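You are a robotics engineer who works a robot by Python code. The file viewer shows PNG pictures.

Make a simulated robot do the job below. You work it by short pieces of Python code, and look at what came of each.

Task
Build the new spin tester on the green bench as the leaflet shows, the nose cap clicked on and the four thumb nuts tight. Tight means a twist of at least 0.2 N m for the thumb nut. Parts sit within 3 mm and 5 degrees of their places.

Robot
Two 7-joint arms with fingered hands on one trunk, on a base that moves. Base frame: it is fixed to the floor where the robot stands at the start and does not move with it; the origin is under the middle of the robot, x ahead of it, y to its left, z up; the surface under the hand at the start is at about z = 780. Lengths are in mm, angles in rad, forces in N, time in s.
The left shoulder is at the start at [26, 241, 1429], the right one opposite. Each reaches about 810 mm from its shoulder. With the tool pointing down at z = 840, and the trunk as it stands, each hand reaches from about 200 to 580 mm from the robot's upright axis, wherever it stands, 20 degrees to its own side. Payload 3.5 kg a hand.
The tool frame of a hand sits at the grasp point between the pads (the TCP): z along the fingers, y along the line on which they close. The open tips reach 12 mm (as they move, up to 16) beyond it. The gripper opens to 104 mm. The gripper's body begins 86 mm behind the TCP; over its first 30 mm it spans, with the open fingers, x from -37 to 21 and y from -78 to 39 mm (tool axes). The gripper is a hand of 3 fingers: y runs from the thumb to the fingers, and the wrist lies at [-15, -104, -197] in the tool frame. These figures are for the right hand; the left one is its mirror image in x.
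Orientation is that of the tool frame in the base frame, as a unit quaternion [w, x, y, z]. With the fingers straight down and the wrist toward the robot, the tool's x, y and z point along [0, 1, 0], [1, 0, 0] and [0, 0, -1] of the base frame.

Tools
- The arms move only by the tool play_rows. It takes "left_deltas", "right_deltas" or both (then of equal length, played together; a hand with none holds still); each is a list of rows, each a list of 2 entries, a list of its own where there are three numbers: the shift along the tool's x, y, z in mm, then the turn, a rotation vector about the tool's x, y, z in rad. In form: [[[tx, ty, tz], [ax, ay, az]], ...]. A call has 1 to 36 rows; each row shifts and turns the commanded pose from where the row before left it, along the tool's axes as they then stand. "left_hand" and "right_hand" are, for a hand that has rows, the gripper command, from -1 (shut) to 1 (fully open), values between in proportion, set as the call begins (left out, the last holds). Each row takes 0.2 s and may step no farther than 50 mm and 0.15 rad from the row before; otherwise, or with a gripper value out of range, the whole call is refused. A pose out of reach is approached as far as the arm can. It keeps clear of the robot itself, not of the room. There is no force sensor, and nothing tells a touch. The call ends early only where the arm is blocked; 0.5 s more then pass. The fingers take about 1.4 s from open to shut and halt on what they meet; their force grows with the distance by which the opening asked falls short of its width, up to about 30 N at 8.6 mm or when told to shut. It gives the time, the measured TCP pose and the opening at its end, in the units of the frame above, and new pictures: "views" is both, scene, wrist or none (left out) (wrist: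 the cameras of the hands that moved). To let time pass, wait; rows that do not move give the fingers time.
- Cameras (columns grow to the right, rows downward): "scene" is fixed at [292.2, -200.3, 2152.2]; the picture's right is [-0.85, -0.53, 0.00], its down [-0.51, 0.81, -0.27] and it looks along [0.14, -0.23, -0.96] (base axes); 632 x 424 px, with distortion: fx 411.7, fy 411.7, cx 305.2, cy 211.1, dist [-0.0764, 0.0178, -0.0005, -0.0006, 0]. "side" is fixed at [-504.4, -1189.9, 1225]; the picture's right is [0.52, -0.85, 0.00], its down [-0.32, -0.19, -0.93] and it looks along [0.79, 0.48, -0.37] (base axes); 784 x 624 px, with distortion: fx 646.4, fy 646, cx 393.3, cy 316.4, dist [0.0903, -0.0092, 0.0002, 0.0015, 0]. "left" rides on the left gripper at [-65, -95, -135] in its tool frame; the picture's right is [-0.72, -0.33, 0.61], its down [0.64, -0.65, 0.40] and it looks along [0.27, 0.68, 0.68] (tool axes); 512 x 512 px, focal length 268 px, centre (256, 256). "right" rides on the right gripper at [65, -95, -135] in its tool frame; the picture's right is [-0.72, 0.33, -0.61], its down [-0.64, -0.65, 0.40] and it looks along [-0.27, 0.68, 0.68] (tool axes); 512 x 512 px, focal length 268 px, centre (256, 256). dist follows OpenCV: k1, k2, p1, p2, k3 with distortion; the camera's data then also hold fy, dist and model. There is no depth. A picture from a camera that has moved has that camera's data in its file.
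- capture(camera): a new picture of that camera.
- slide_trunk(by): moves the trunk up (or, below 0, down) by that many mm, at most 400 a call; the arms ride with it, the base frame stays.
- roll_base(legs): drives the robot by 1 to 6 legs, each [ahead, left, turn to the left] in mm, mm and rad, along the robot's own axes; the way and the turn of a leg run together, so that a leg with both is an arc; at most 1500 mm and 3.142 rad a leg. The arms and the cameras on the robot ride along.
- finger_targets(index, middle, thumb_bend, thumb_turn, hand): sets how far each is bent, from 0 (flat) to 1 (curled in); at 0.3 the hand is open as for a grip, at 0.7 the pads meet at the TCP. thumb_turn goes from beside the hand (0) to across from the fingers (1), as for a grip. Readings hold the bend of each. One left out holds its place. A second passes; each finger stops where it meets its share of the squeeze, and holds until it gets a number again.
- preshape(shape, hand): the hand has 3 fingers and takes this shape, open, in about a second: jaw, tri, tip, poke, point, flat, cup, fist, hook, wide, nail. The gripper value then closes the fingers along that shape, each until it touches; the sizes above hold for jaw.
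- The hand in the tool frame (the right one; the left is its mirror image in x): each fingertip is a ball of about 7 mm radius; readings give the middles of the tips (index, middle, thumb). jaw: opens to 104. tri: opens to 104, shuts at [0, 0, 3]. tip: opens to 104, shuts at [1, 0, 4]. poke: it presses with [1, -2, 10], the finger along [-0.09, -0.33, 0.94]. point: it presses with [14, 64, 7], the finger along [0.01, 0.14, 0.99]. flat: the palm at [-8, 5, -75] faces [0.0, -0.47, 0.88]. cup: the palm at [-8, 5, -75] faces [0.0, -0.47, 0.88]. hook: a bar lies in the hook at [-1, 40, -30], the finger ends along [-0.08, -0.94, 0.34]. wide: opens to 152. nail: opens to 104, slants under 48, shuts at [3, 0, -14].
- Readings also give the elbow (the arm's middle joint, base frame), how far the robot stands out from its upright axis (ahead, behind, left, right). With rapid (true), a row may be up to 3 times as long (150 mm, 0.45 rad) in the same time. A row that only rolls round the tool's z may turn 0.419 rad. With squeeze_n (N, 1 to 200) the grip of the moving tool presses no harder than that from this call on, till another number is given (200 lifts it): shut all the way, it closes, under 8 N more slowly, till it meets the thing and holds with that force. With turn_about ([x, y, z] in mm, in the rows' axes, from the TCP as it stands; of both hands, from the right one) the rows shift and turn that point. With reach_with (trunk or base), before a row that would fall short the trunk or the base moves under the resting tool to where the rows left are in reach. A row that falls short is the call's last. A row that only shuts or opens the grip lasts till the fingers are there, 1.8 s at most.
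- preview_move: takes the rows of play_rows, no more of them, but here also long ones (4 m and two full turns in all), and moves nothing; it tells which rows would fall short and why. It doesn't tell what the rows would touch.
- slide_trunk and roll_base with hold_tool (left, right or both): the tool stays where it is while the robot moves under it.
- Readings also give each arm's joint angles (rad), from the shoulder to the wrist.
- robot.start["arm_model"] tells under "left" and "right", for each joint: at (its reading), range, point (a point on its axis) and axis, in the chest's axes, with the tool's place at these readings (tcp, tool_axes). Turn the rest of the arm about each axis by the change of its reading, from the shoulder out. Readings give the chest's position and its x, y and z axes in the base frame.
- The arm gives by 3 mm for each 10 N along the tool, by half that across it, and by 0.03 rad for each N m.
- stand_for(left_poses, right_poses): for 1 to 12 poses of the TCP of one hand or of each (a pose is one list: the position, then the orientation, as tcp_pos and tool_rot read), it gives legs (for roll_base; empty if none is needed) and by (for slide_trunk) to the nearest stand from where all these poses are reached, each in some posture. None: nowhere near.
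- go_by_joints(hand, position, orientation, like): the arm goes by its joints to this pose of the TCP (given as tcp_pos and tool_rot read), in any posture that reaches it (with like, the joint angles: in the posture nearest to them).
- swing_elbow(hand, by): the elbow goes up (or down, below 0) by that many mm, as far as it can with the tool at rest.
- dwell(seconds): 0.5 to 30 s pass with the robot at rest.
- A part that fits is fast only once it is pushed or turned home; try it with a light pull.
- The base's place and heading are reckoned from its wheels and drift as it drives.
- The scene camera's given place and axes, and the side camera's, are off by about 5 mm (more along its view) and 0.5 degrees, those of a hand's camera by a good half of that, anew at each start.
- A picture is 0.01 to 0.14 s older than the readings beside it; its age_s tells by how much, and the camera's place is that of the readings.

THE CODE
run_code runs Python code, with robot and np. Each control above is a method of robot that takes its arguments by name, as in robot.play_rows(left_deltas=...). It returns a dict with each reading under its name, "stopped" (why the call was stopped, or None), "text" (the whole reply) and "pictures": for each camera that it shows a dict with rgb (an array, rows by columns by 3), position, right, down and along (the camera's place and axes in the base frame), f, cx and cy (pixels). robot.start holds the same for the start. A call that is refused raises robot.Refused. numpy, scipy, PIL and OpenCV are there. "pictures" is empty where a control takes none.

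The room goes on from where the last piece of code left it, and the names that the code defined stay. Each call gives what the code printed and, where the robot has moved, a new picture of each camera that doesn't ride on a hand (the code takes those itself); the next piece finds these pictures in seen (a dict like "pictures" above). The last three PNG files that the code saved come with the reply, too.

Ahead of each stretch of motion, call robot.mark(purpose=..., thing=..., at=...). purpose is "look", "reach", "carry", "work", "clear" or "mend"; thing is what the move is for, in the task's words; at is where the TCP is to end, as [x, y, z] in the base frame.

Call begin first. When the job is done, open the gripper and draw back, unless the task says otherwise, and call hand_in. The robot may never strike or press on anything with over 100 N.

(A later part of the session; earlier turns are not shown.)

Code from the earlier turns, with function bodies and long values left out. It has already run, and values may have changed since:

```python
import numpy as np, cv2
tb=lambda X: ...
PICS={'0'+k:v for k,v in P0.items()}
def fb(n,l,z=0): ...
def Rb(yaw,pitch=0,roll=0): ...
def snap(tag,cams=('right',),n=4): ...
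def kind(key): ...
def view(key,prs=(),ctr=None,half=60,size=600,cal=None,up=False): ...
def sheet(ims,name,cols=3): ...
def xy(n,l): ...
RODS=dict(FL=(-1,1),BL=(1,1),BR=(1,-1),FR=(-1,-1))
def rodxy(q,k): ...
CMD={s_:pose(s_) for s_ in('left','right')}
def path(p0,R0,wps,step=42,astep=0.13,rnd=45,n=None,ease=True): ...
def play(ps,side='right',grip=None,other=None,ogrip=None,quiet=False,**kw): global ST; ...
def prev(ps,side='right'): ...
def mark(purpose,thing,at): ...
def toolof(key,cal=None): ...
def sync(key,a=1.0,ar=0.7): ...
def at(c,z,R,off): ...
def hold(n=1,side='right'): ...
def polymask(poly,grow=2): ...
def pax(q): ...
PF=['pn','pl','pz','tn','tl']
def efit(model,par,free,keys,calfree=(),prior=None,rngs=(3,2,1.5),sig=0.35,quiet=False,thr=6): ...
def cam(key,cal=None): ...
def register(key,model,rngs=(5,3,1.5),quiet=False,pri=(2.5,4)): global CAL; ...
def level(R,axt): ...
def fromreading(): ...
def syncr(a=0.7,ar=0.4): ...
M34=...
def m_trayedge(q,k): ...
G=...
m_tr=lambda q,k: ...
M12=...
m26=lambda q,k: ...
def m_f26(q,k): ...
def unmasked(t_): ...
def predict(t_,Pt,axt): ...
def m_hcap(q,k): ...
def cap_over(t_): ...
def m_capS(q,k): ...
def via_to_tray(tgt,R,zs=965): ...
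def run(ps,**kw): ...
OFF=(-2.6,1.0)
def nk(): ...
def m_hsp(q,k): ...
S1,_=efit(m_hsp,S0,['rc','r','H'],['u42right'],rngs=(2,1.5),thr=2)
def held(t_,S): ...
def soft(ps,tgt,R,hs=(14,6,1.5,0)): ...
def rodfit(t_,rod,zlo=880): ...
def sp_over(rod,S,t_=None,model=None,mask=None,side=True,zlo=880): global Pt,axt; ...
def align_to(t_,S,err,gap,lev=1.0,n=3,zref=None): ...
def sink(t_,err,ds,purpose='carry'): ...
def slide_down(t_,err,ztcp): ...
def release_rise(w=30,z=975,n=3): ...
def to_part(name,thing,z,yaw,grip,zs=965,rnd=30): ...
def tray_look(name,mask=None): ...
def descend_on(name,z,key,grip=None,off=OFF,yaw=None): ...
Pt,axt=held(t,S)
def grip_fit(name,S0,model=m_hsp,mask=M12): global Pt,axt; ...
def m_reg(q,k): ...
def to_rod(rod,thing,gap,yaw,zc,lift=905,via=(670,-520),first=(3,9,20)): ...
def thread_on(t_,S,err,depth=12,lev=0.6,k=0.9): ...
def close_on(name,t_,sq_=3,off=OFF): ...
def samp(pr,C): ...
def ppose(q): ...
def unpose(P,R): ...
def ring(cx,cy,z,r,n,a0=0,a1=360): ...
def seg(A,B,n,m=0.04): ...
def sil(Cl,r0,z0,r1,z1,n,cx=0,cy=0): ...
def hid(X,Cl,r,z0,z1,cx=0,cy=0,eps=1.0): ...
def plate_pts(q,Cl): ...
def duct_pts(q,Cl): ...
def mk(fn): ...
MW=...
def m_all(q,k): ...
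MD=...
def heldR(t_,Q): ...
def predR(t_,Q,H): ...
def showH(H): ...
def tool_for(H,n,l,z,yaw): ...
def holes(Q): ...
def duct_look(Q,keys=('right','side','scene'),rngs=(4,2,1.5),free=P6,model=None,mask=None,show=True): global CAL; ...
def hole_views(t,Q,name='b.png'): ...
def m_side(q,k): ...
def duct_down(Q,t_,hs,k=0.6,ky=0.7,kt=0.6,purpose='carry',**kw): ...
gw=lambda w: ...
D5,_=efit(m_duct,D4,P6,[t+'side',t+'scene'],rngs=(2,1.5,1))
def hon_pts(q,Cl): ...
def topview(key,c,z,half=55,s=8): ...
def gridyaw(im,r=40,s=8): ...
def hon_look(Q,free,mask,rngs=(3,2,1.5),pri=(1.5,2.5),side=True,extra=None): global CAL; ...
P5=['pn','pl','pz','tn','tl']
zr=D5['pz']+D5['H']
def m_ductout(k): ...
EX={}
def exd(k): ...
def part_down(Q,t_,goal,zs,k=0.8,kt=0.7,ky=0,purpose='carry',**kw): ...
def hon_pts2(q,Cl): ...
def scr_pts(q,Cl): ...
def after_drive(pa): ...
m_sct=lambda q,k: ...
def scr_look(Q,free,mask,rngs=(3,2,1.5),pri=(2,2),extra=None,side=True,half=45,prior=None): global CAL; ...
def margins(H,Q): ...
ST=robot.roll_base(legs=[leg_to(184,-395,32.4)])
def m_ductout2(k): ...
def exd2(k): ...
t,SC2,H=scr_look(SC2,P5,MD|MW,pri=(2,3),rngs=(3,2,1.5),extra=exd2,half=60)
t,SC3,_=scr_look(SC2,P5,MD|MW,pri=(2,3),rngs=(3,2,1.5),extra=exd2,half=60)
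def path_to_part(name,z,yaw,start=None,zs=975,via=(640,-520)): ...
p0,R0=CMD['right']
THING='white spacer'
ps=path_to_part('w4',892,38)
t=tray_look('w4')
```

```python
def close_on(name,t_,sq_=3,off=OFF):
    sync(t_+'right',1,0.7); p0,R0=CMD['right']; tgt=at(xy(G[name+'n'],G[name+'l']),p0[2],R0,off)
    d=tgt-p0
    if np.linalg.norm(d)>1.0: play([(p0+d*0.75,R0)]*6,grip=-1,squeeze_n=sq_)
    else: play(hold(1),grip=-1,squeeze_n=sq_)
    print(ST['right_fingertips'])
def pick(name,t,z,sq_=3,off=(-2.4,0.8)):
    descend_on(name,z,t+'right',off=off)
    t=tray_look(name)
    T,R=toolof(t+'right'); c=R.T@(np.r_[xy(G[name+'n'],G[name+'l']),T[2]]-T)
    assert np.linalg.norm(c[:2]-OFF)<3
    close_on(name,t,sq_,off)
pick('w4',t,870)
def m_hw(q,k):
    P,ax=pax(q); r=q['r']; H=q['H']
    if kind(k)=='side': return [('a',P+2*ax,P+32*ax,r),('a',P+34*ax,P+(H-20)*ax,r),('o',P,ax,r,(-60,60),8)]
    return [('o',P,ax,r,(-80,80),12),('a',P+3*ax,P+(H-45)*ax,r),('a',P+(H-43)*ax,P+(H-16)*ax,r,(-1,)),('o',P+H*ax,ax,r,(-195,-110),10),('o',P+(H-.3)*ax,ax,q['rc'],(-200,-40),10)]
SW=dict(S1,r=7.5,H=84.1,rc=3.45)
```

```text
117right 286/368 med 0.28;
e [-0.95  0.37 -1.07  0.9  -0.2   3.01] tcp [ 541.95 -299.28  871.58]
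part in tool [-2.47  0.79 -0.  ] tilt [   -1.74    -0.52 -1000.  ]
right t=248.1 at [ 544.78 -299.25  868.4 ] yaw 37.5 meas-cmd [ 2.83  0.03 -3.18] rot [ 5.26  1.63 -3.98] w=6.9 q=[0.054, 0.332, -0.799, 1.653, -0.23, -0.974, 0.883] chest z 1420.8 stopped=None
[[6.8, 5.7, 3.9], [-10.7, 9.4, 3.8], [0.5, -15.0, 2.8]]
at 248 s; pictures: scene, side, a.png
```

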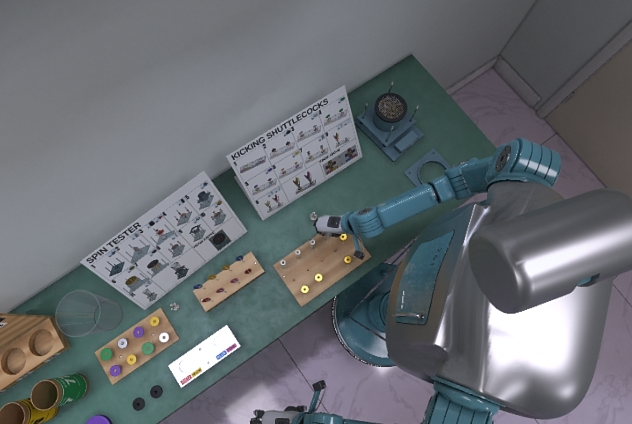

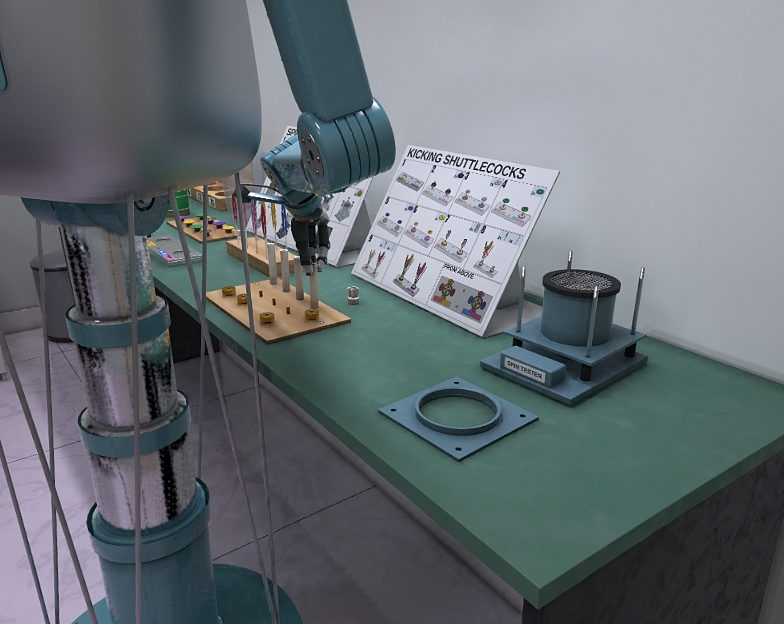

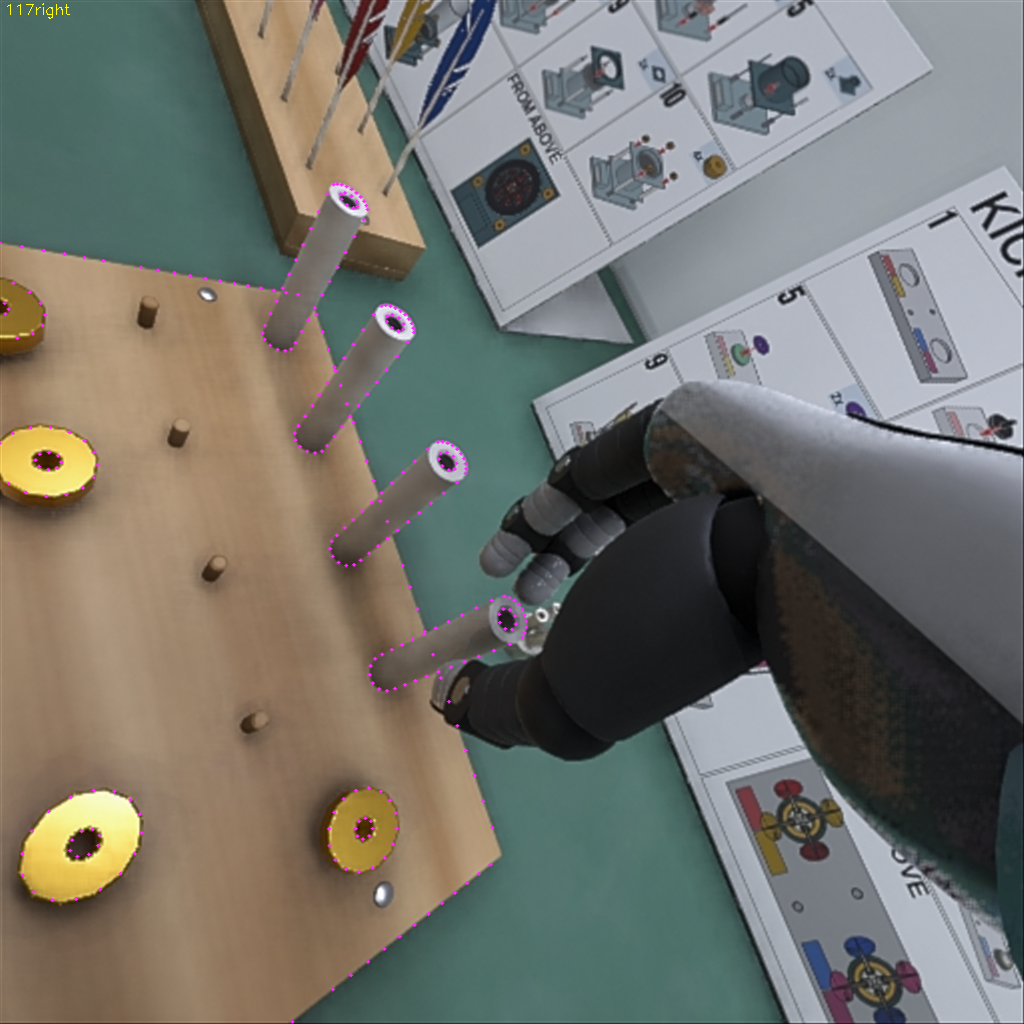

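```python
t,S=grip_fit('w4',SW,m_hw)
```

```text
118right 250/324 med 0.29;
e [-1.09  0.57 -1.14  0.26 -1.05  3.03] tcp [ 541.97 -299.62  871.53]
pn=543.89(0.28)  pl=-300.95(0.13)  pz=790.77(0.46)  tn=-9.09(4.42)  tl=-33.29(3.00)
    u118right 62/62 med 0.19;
[-2.2   0.75 80.76] [-0.02 -0.03 -1.  ]
at 248 s; pictures: a.png
```

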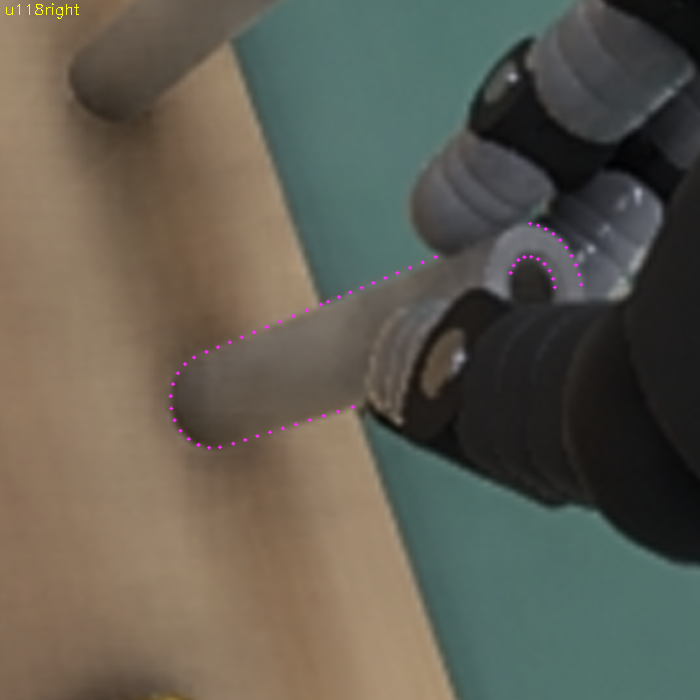

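```python
STATE=dict(white=[],top=None,nuts=[])
def stand_pts(Cw,skip=()):
    P,Rp=ppose(dict(pn=G['sn'],pl=G['sl'],pz=0,yaw=G['syaw'],tn=0,tl=0)); Cl=Rp.T@(Cw-P); hs=G['hs']; L=[]
    zp=D5['pz']+4; rz=G['rz']
    def loc(Q): p=Rp.T@(ppose(Q)[0]-P); return p,np.radians(Q['yaw']-G['syaw'])
    def square(Q,z,w,n=22):
        p,a=loc(Q); Z=np.array([[np.cos(a),-np.sin(a)],[np.sin(a),np.cos(a)]]); c=[p[:2]+Z@[i*w,j*w] for i,j in RODS.values()]
        return [seg([*c[i],z],[*c[(i+1)%4],z],n) for i in range(4)]
    ps_,_=loc(SC3); zs=SC3['pz']+SC3['H']
    L+=square(D5,zp,75)
    if STATE['top'] is None: L+=[ring(ps_[0],ps_[1],zs,SC3['ro'],48)]
    c=[(-G['sf'],G['sw']),(G['sb'],G['sw']),(G['sb'],-G['sw']),(-G['sf'],-G['sw'])]
    L+=[seg([*c[3],G['sz']],[*c[0],G['sz']],20),seg([*c[0],G['sz']],[-80,G['sw'],G['sz']],8),seg([*c[3],G['sz']],[-80,-G['sw'],G['sz']],8)]
    for r,(a,b) in RODS.items():
        if r in STATE['white']:
            L+=sil(Cl,7.5,zp+2,7.5,zp+82,10,a*hs,b*hs)
            if STATE['top'] is None and r not in skip: L+=[ring(a*hs,b*hs,zp+84,7.5,12)]
        elif r not in skip or True: L+=sil(Cl,G['rr'],zp+3,G['rr'],rz-20,12,a*hs,b*hs)
        if r not in skip and r not in STATE['nuts']:
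            an=np.degrees(np.arctan2(Cl[1]-b*hs,Cl[0]-a*hs)); L+=[ring(a*hs,b*hs,rz,G['rtr'],8,an+100,an+260)]
    occ=[lambda X:hid(X,Cl,56.5,zp,zs-0.5)]+[(lambda X,a=a,b=b:hid(X,Cl,6.8,zp,zp+83.5,a*hs,b*hs)) for r,(a,b) in RODS.items() if r in STATE['white']]
    def plate(z,w,rin=0):
        def f(X):
            s=(z-X[:,2])/(Cl[2]-X[:,2]); Q=X+s[:,None]*(Cl-X); return (X[:,2]<z-0.5)&(np.abs(Q[:,:2]).max(1)<w+2)&(np.linalg.norm(Q[:,:2],axis=1)>rin)
        return f
    occ+=[plate(zp,75)]
    if STATE['top'] is not None:
        Q=STATE['top']; p,_=loc(Q); zt=Q['pz']+Q['t']; L+=square(Q,zt,Q['w'])+[ring(p[0],p[1],Q['pz']+Q['H'],Q['ro'],48),ring(p[0],p[1],Q['pz']+Q['H'],Q['ri'],48)]
        occ+=[plate(zt,75),plate(zt-4,75),lambda X:hid(X,Cl,56,zt,Q['pz']+Q['H']-0.5)&(X[:,2]<zt+1)]
    X=np.concatenate([a for a,b in L]); T=np.concatenate([b for a,b in L]); v=~np.any([f(X) for f in occ],0)
    return [('p',X[v]@Rp.T+P,T[v]@Rp.T)]
SKIP=[()]
def m_reg(q,k):
    if ('st',k) not in EX: EX['st',k]=stand_pts(cam(k)['position'],SKIP[0])
    return EX['st',k]
def white_to_rod(rod,yaw,gap=10):
    R=level(Rb(yaw),axt); tgt=np.r_[rodxy(G,rod),G['rz']+gap]-R@Pt; p0,R0=CMD['right']
    ps0=[(p0+[0,0,h],R0) for h in(3,9,19)]
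    w=[(np.r_[(p0+fb(8,-12))[:2],935],None),(fb(625,-490,1025),Rb(24)),(np.r_[tgt[:2],tgt[2]+22],R),(tgt+[0,0,18],R)]
    ps=ps0+soft(path(*ps0[-1],w,step=42,rnd=35),tgt,R,(10,4.5,1,0))
    m=min(((p+R_@Pt)[2]-G['rz'],) for p,R_ in ps if min(np.linalg.norm((p+R_@Pt)[:2]-rodxy(G,r)) for r in RODS)<45)
    print(len(ps),'lowest over rods',m)
    mark('carry',THING,tgt); SKIP[0]=(rod,); return run(ps)
MWS=M12|polymask([(355,640),(440,600),(500,660),(400,715),(360,700)])
def w_over(rod,S,zlo=850):
    global Pt,axt
    t_=nk(); snap(t_,('right','side'),3); PICS[t_+'right']['mask']=MWS
    register(t_+'right',m_reg,rngs=(4,2,1.5))
    S=dict(S,**predict(t_,Pt,axt)); pr=dict(tn=(S['tn'],40),tl=(S['tl'],40),pz=(S['pz'],1.0))
    S,_=efit(m_hw,S,PF,[unmasked(t_),t_+'side'],rngs=(4,3,2,1.5),thr=2.5,prior=pr)
    Pt,axt=held(t_,S); c=tb(np.r_[rodxy(G,rod),0])[:2]
    err=c-[S['pn'],S['pl']]; print('to go',err,'gap',round(S['pz']-G['rz'],1),Pt,axt*1000)
    P,ax=pax(S); rr=[('s',*rodxy(G,rod),2.9,G['rz']-50,G['rz'])]
    sheet([view('u'+t_+'right',m_hw(S,'right')+rr,ctr=P+ax*25,half=65,size=600),view(t_+'side',m_hw(S,'side')+rr,ctr=P+ax*25,half=45,size=600),view(t_+'right',m_reg(G,t_+'right'),ctr=(200,330),half=180,size=600)],'a.png')
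    return t_,S,err
sync(t+'right',1,0.7)
white_to_rod('BR',6)
t3,S3,err=w_over('BR',S)
```

```text
24 lowest over rods (np.float64(9.999999999999886),)
right t=253.2 at [ 826.08 -777.11 1023.9 ] yaw 5.8 meas-cmd [ 2.31 -2.22 -4.56] rot [ 5.54 -5.57 -3.94] w=5.8 q=[-0.693, 1.384, 0.215, 1.389, 1.199, -0.459, 0.445] chest z 1420.5 stopped=None

    119right 131/274 med 0.13;
e [-1.74 -0.04  0.31 -3.05 -1.19  6.73] tcp [ 825.07 -775.4  1027.27]
from hand [ 824.55 -779.27  946.57] [ -6.92  -2.22 999.97]
pn=821.20(0.18)  pl=-780.91(0.13)  pz=947.09(0.25)  tn=38.15(3.62)  tl=7.38(3.00)
    u119right 62/62 med 0.15;    119side 47/48 med 0.26;
to go [1.48 1.97] gap 9.3 [-3.47 -2.78 80.34] [ -16.54   17.81 -999.7 ]
at 253 s; pictures: scene, side, a.png
```

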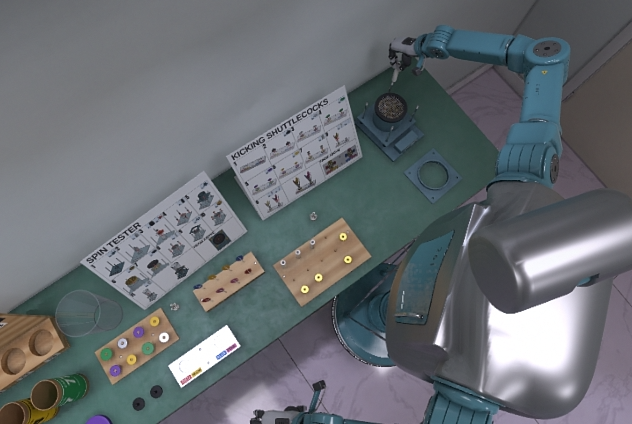

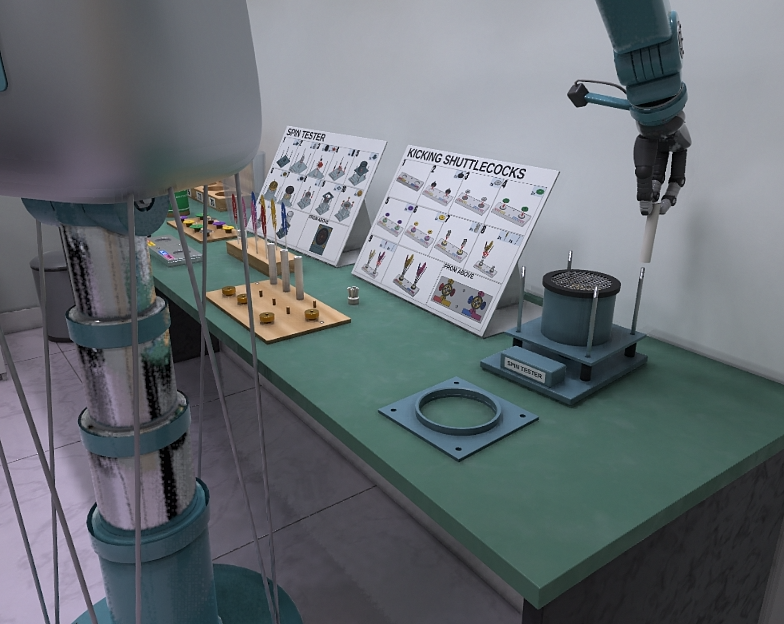

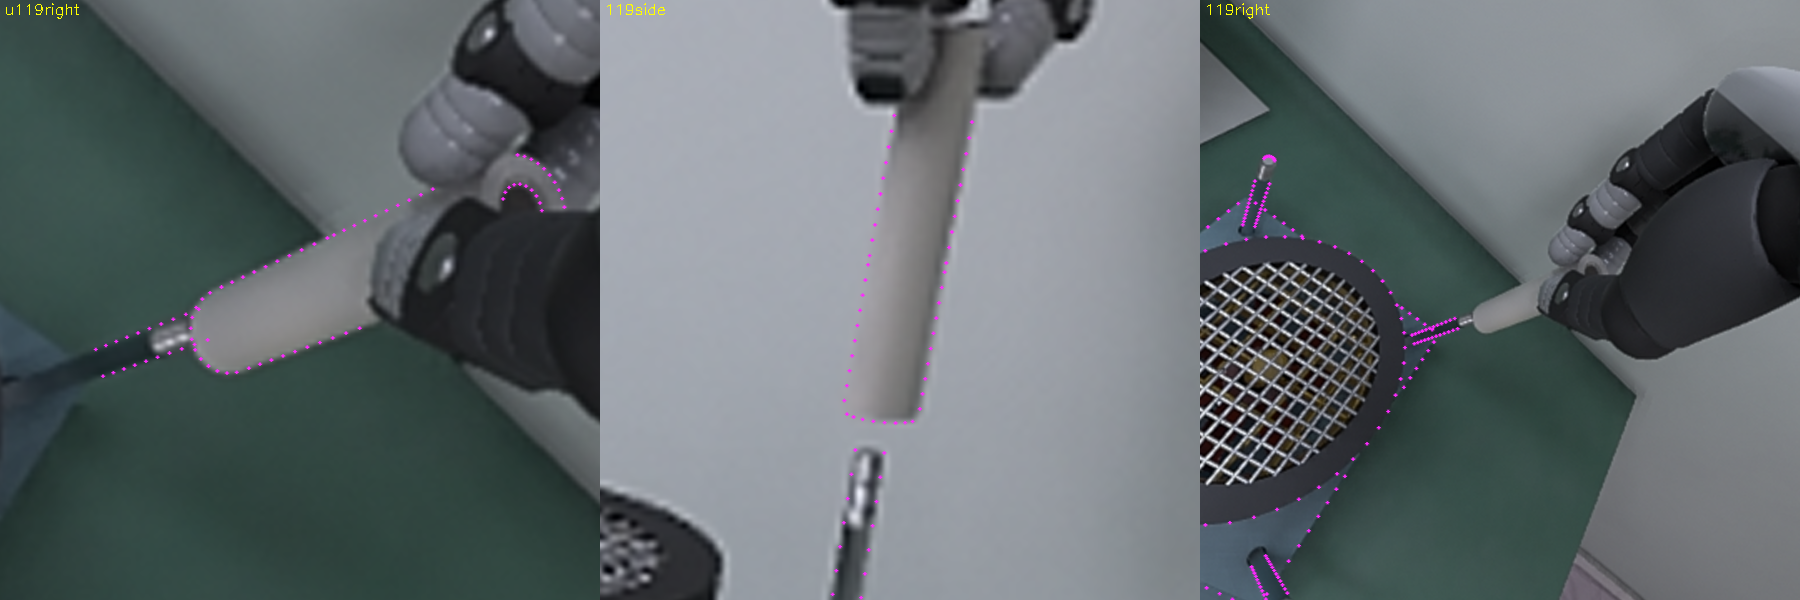

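```python
align_to(t3,S3,err*0.85,2.5,0.9,4)
t3,S3,err=w_over('BR',S3)
```

```text
right t=254.4 at [ 823.93 -777.14 1016.  ] yaw 5.9 meas-cmd [ 0.36 -2.89 -4.57] rot [ 2.7   2.17 -8.38] w=5.7 q=[-0.679, 1.342, 0.208, 1.401, 1.11, -0.429, 0.494] chest z 1420.5 stopped=None

    120right 117/271 med 0.13;
e [-1.64 -0.96 -0.58 -4.36 -1.42  5.08] tcp [ 822.7  -774.35 1019.7 ]
from hand [ 821.63 -779.4   939.4 ] [  3.26   1.68 999.99]
pn=821.27(0.17)  pl=-778.86(0.13)  pz=939.39(0.25)  tn=7.36(3.61)  tl=-6.80(3.08)
    u120right 60/62 med 0.12;    120side 46/48 med 0.25;
to go [ 1.4  -0.07] gap 1.6 [-2.89 -3.08 80.34] [ -25.41   20.95 -999.46]
at 254 s; pictures: scene, side, a.png
```

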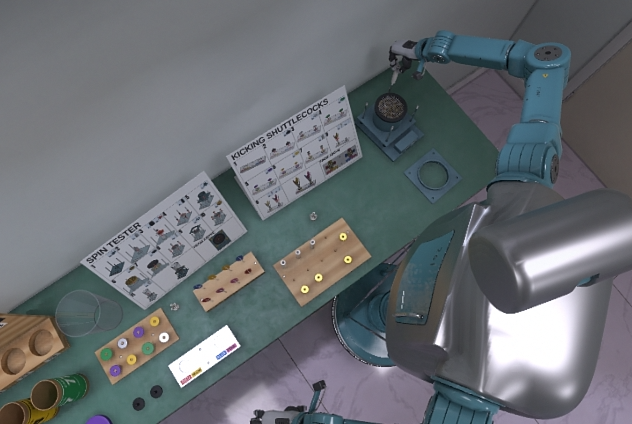

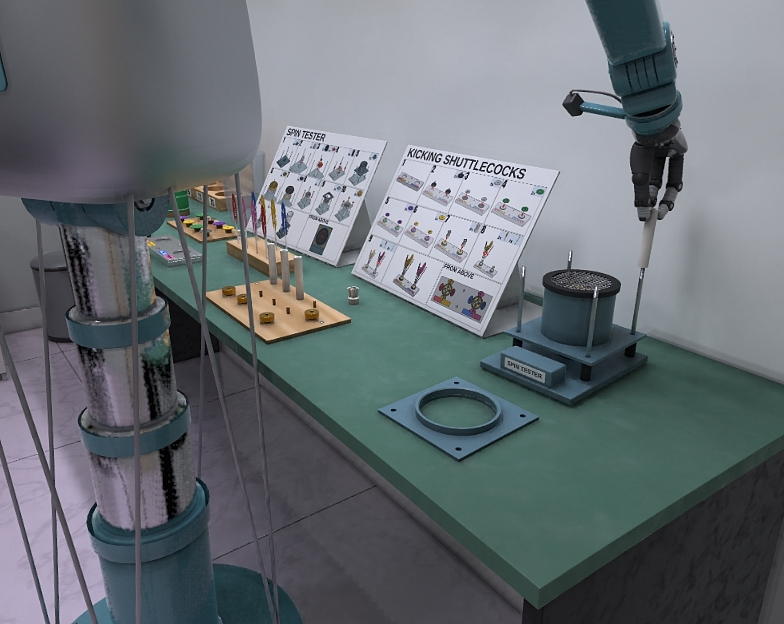

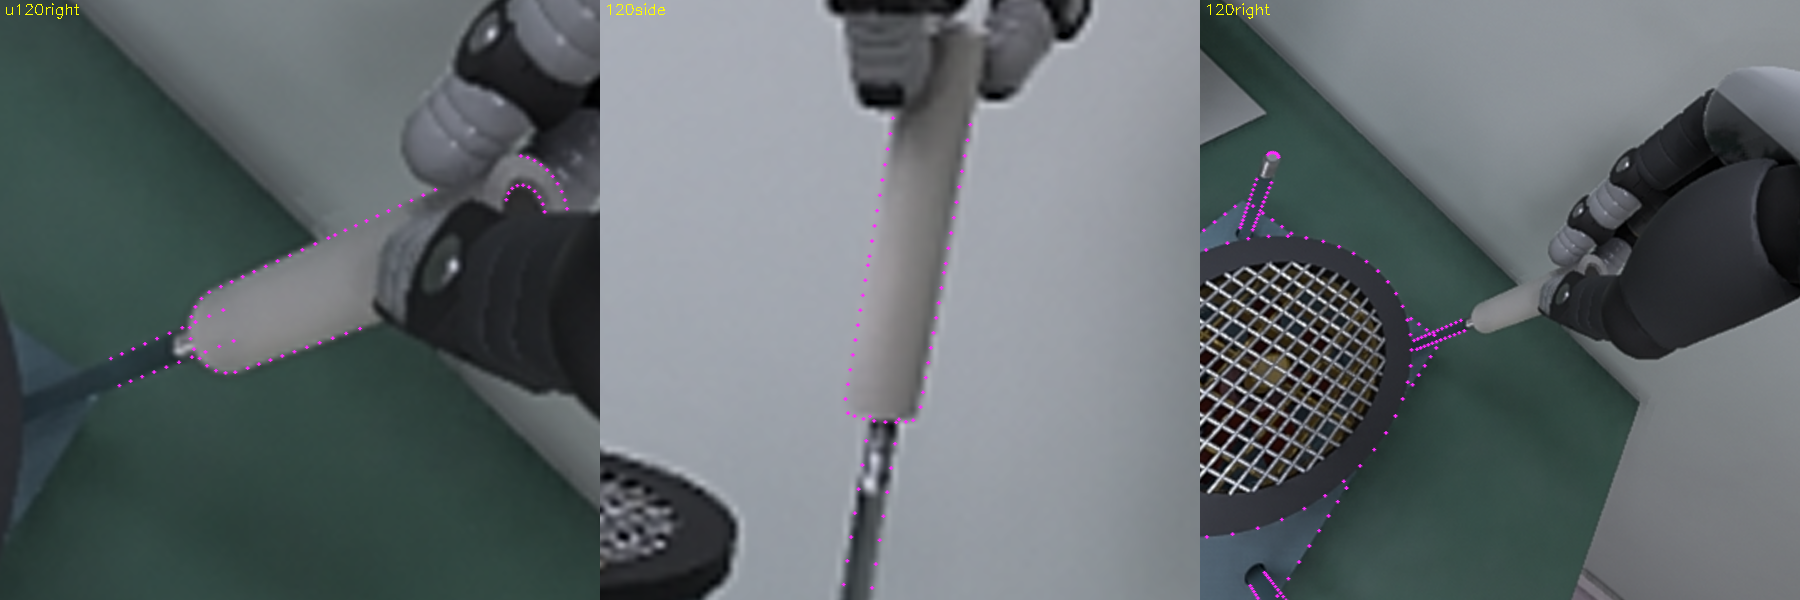

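```python
sink(t3,err*0.85,(0.3,2,5,10,16,23))
t3,S3,err=w_over('BR',S3)
```

```text
right t=256.0 at [ 824.06 -775.89  993.6 ] yaw 6.0 meas-cmd [ 0.16 -1.48 -3.1 ] rot [ 1.89  3.76 -5.26] w=5.7 q=[-0.478, 1.302, 0.009, 1.332, 1.103, -0.407, 0.452] chest z 1420.5 stopped=None

    121right 99/263 med 0.15;
e [-1.43 -0.64 -0.33 -2.66 -0.83  5.14] tcp [ 823.9  -774.97  996.76]
from hand [ 822.3  -779.53  916.46] [  9.36  -6.21 999.94]
pn=822.39(0.17)  pl=-779.52(0.13)  pz=916.15(0.24)  tn=13.38(3.55)  tl=-6.43(3.07)
    u121right 62/62 med 0.12;    121side 48/48 med 0.22;
to go [0.29 0.59] gap -21.6 [-2.89 -2.99 80.65] [ -26.07   24.92 -999.35]
at 256 s; pictures: scene, side, a.png
```

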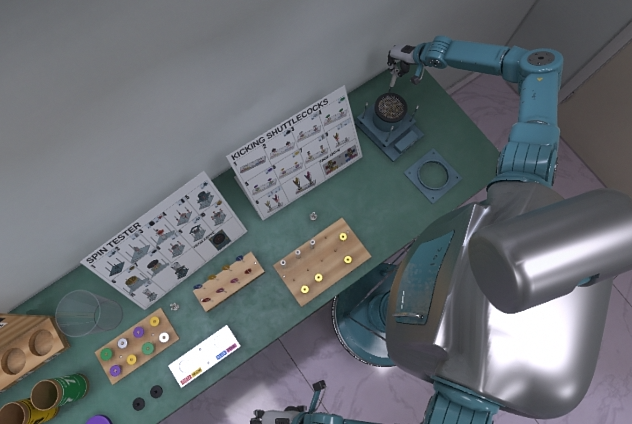

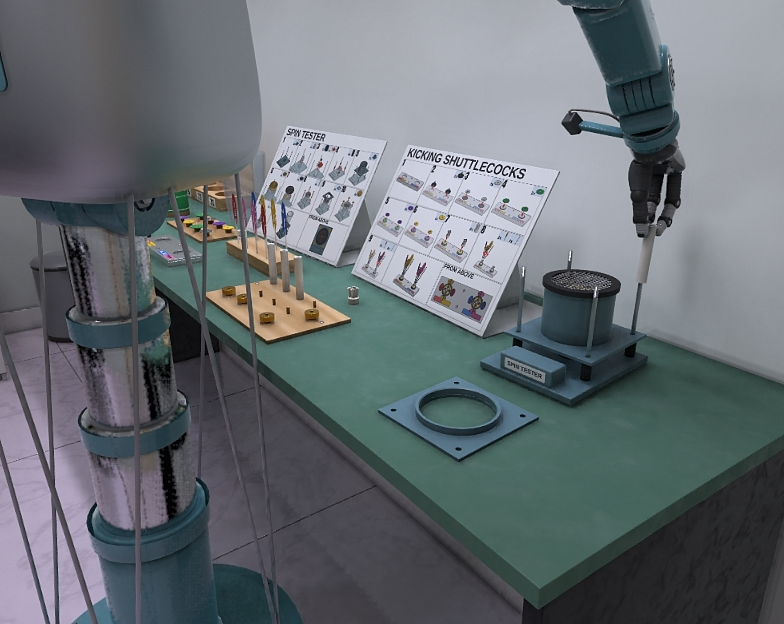

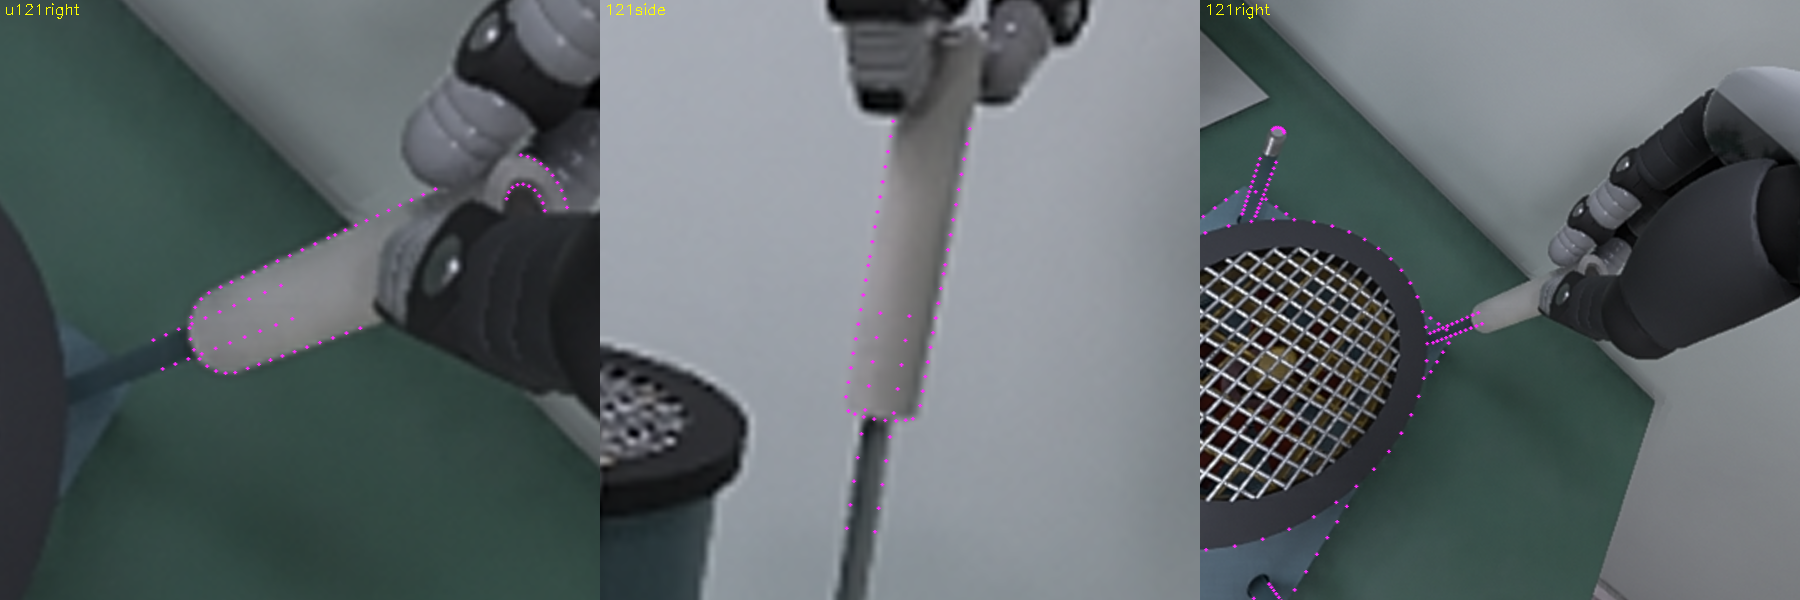

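```python
def white_finish(t_,S,err,rod,ztcp=920):
    e=err-0.08*np.array([S['tn'],S['tl']])
    slide_down(t_,e*0.85,ztcp)
    p0,R0=CMD['right']; mark('clear',THING,np.r_[p0[:2],985]); play(hold(1),grip=gw(30),quiet=True)
    STATE['white'].append(rod); SKIP[0]=()
    t=nk(); snap(t,('right','side'),2); PICS[t+'right']['mask']=M34|M12
    c=np.r_[rodxy(G,rod),875]; pr=[('s',*rodxy(G,rod),7.5,D5['pz']+4,D5['pz']+88),('c',*rodxy(G,rod),D5['pz']+88,7.5,'all',16)]
    sheet([view(t+'right',pr,ctr=c+[0,0,25],half=70,size=600),view(t+'side',pr,ctr=c+[0,0,15],half=50,size=600)],'b.png')
    register(t+'right',m_reg,rngs=(4,2,1.5)); sync(t+'right',0.8,0.7)
white_finish(t3,S3,err,'BR')
ps=path_to_part('w3',892,42); mark('reach',THING,ps[-1][0]-[0,0,21]); run(ps)
t=tray_look('w3')
```

```text
right t=257.6 at [ 824.67 -774.77  917.9 ] yaw 6.0 meas-cmd [ 1.44 -0.74 -2.1 ] rot [ 2.48  1.75 -4.7 ] w=5.7 q=[-0.12, 1.075, -0.236, 1.051, 1.161, -0.361, 0.148] chest z 1420.5 stopped=None

    122right 67/240 med 0.12;
e [-1.06 -0.56  0.88 -1.24  0.37  3.02] tcp [ 823.45 -773.64  921.43]
right t=263.4 at [ 547.66 -241.35  888.6 ] yaw 41.5 meas-cmd [ 5.84  2.05 -3.4 ] rot [-3.47  2.83 -8.64] w=29.7 q=[0.136, 0.178, -0.764, 1.571, -0.197, -1.016, 0.719] chest z 1420.8 stopped=None

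    123right 228/324 med 0.23;
e [-0.1  -0.55  0.14 -1.96 -1.44  4.02] tcp [ 543.66 -241.4   891.43]
part in tool [-2.86 -1.69  0.01] tilt [  -0.1    -4.3  -999.99]
at 263 s; pictures: scene, side, b.png, a.png
```

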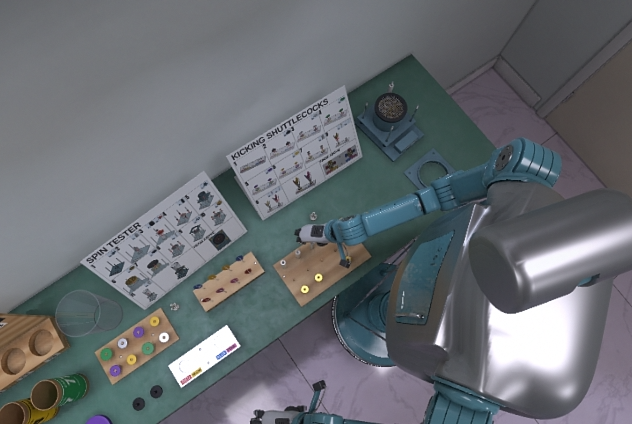

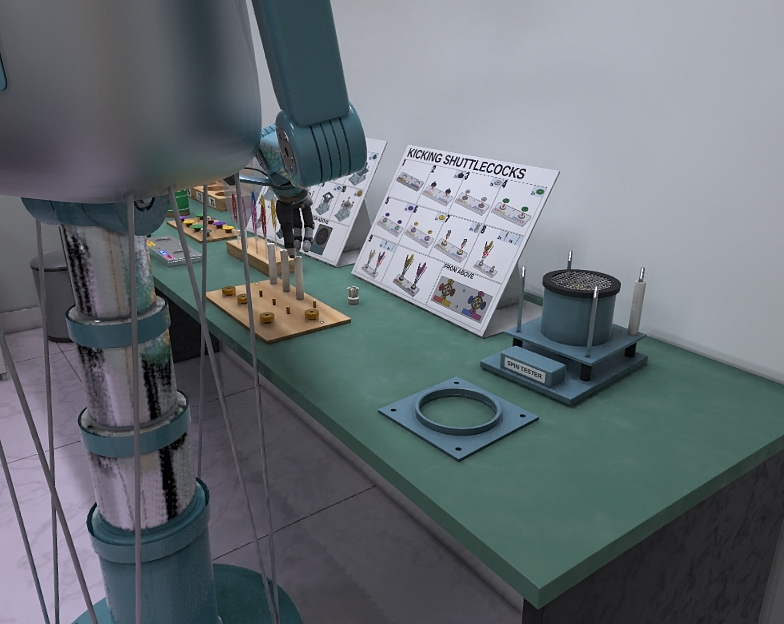

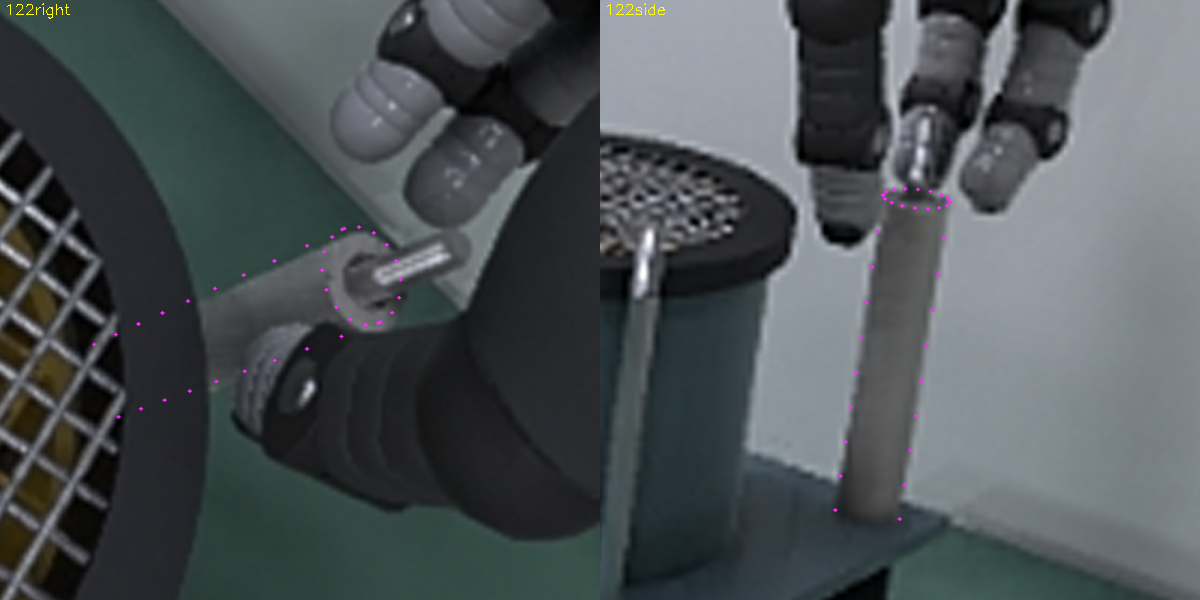

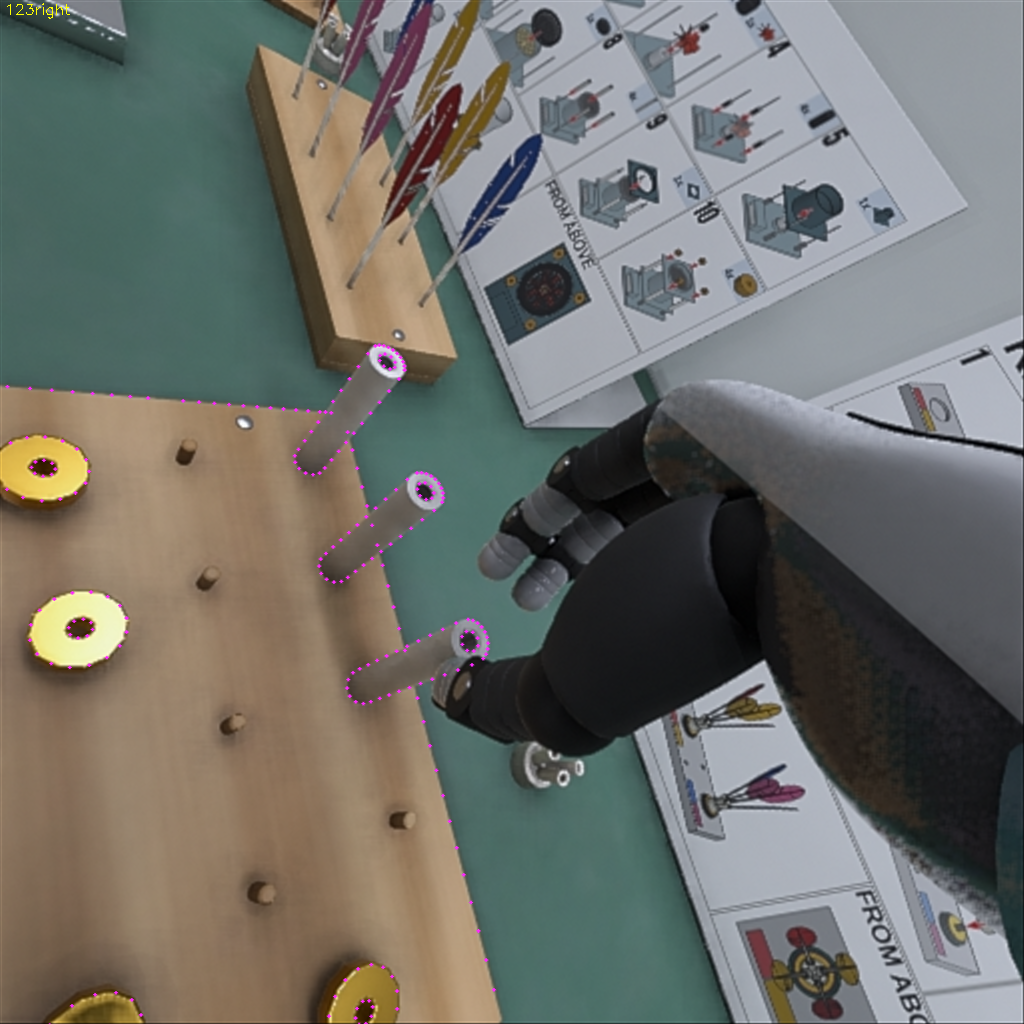

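```python
pick('w3',t,870,off=(-2.7,0.2))
```

```text
124right 213/324 med 0.22;
e [-1.31 -0.45  0.45 -0.07  0.34  3.25] tcp [ 542.62 -243.25  868.93]
part in tool [-2.18  0.32  0.  ] tilt [   5.02    2.65 -999.98]
right t=266.1 at [ 546.15 -243.17  866.3 ] yaw 41.4 meas-cmd [ 3.53  0.08 -2.63] rot [ 3.56  0.24 -5.95] w=5.8 q=[0.127, 0.166, -0.764, 1.485, -0.232, -0.929, 0.749] chest z 1420.8 stopped=None
[[6.2, 8.4, 4.5], [-10.4, 8.3, 5.3], [0.1, -13.8, 2.3]]
at 266 s; pictures: scene, side, a.png
```

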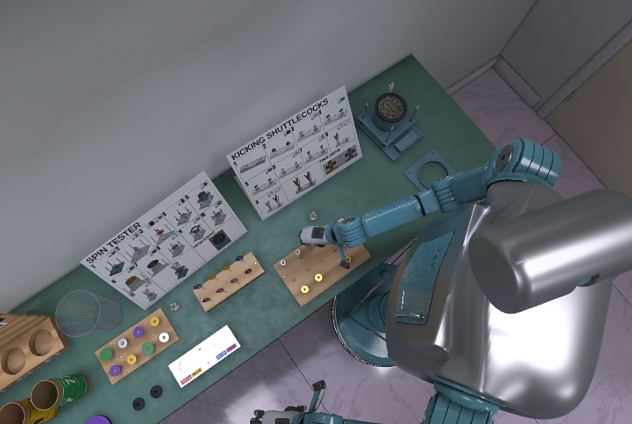

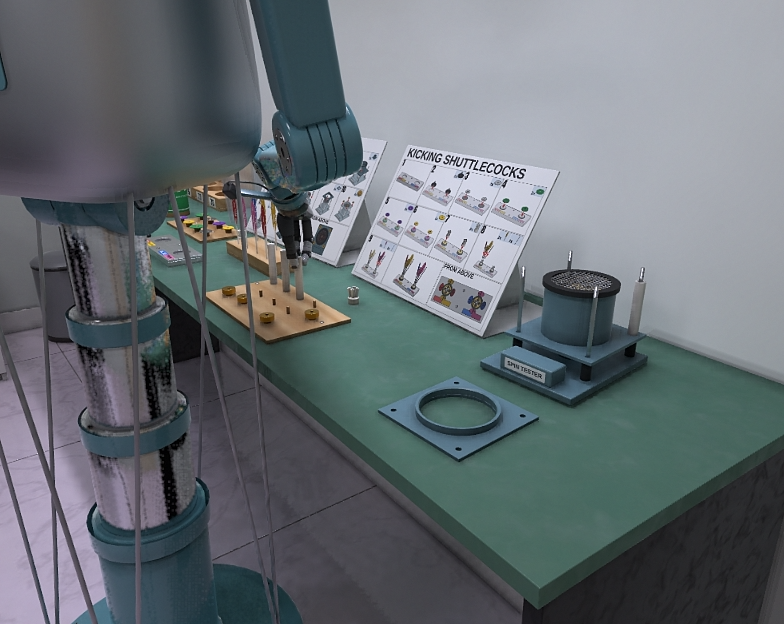

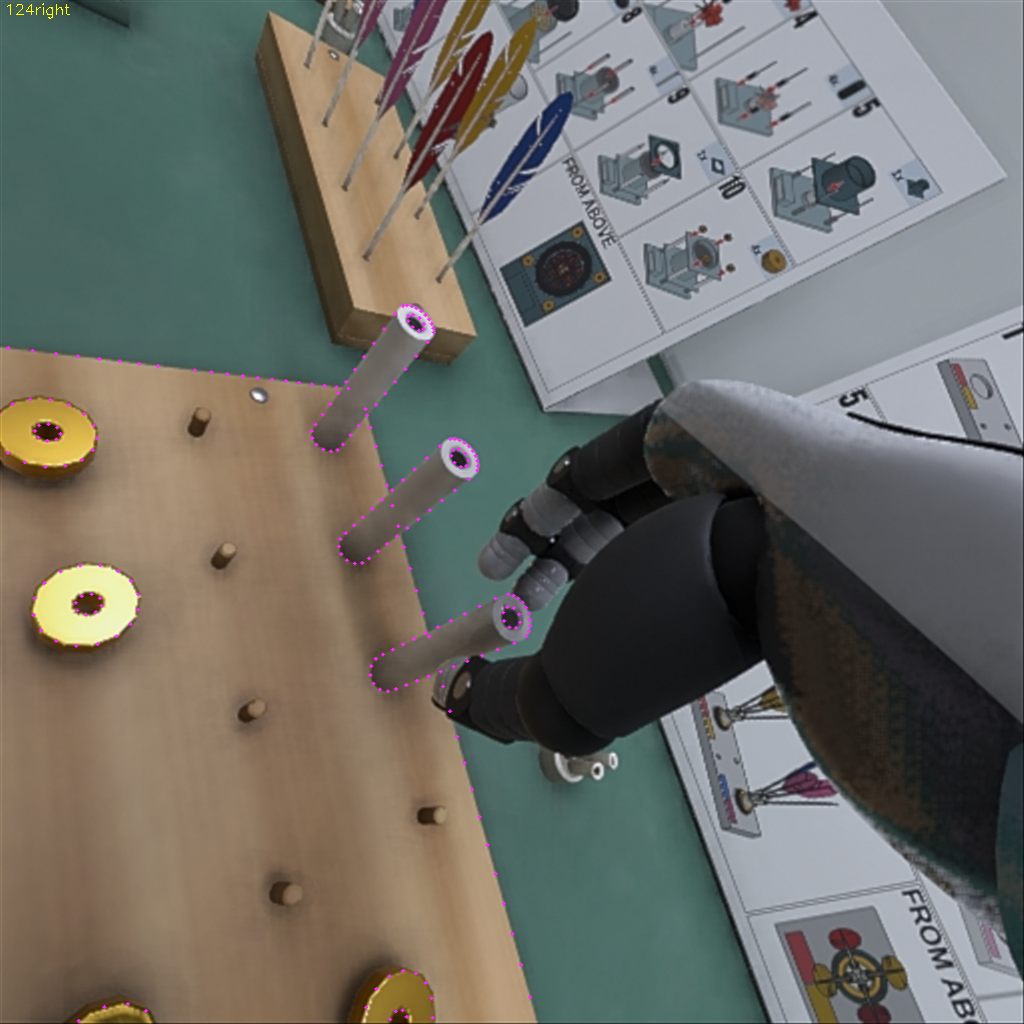

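```python
t,S=grip_fit('w3',SW,m_hw)
```

```text
125right 181/280 med 0.20;
e [-1.55 -0.26  0.28 -1.36 -0.24  2.68] tcp [ 542.65 -242.94  869.41]
pn=543.94(0.28)  pl=-245.16(0.13)  pz=790.74(0.46)  tn=-5.61(4.47)  tl=-4.44(2.70)
    u125right 62/62 med 0.19;
[-2.44 -1.14 78.66] [-0.  0. -1.]
at 266 s; pictures: a.png
```

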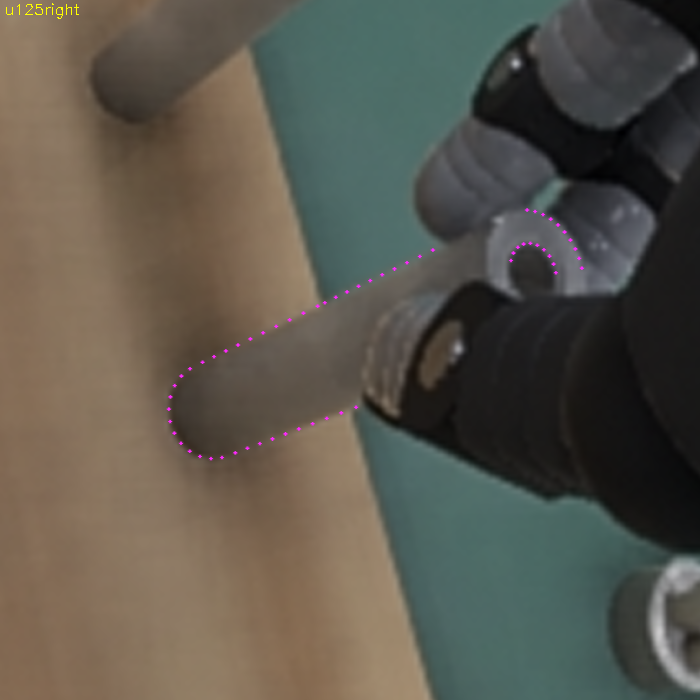

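```python
sync(t+'right',1,0.7)
white_to_rod('BL',6,8)
t3,S3,err=w_over('BL',S)
```

```text
22 lowest over rods (np.float64(7.999999999999886),)
right t=270.8 at [ 814.07 -658.99 1019.6 ] yaw 5.7 meas-cmd [ 2.57 -1.72 -4.83] rot [-0.36  3.53 -5.12] w=5.2 q=[-0.244, 1.065, 0.079, 1.655, 0.67, -0.874, 0.674] chest z 1420.5 stopped=None

    126right 123/257 med 0.15;
e [-0.56  0.49  0.2  -2.11  1.24  0.63] tcp [ 812.45 -658.2  1022.34]
from hand [ 811.51 -660.85  943.68] [   1.6    0.9 1000. ]
pn=809.67(0.17)  pl=-657.48(0.13)  pz=944.30(0.25)  tn=23.78(3.61)  tl=-41.58(3.21)
    u126right 61/62 med 0.11;    126side 48/48 med 0.20;
to go [ 1.01 -2.36] gap 6.5 [ 1.09 -2.62 78.04] [ -44.9    18.44 -998.82]
at 271 s; pictures: scene, side, a.png
```

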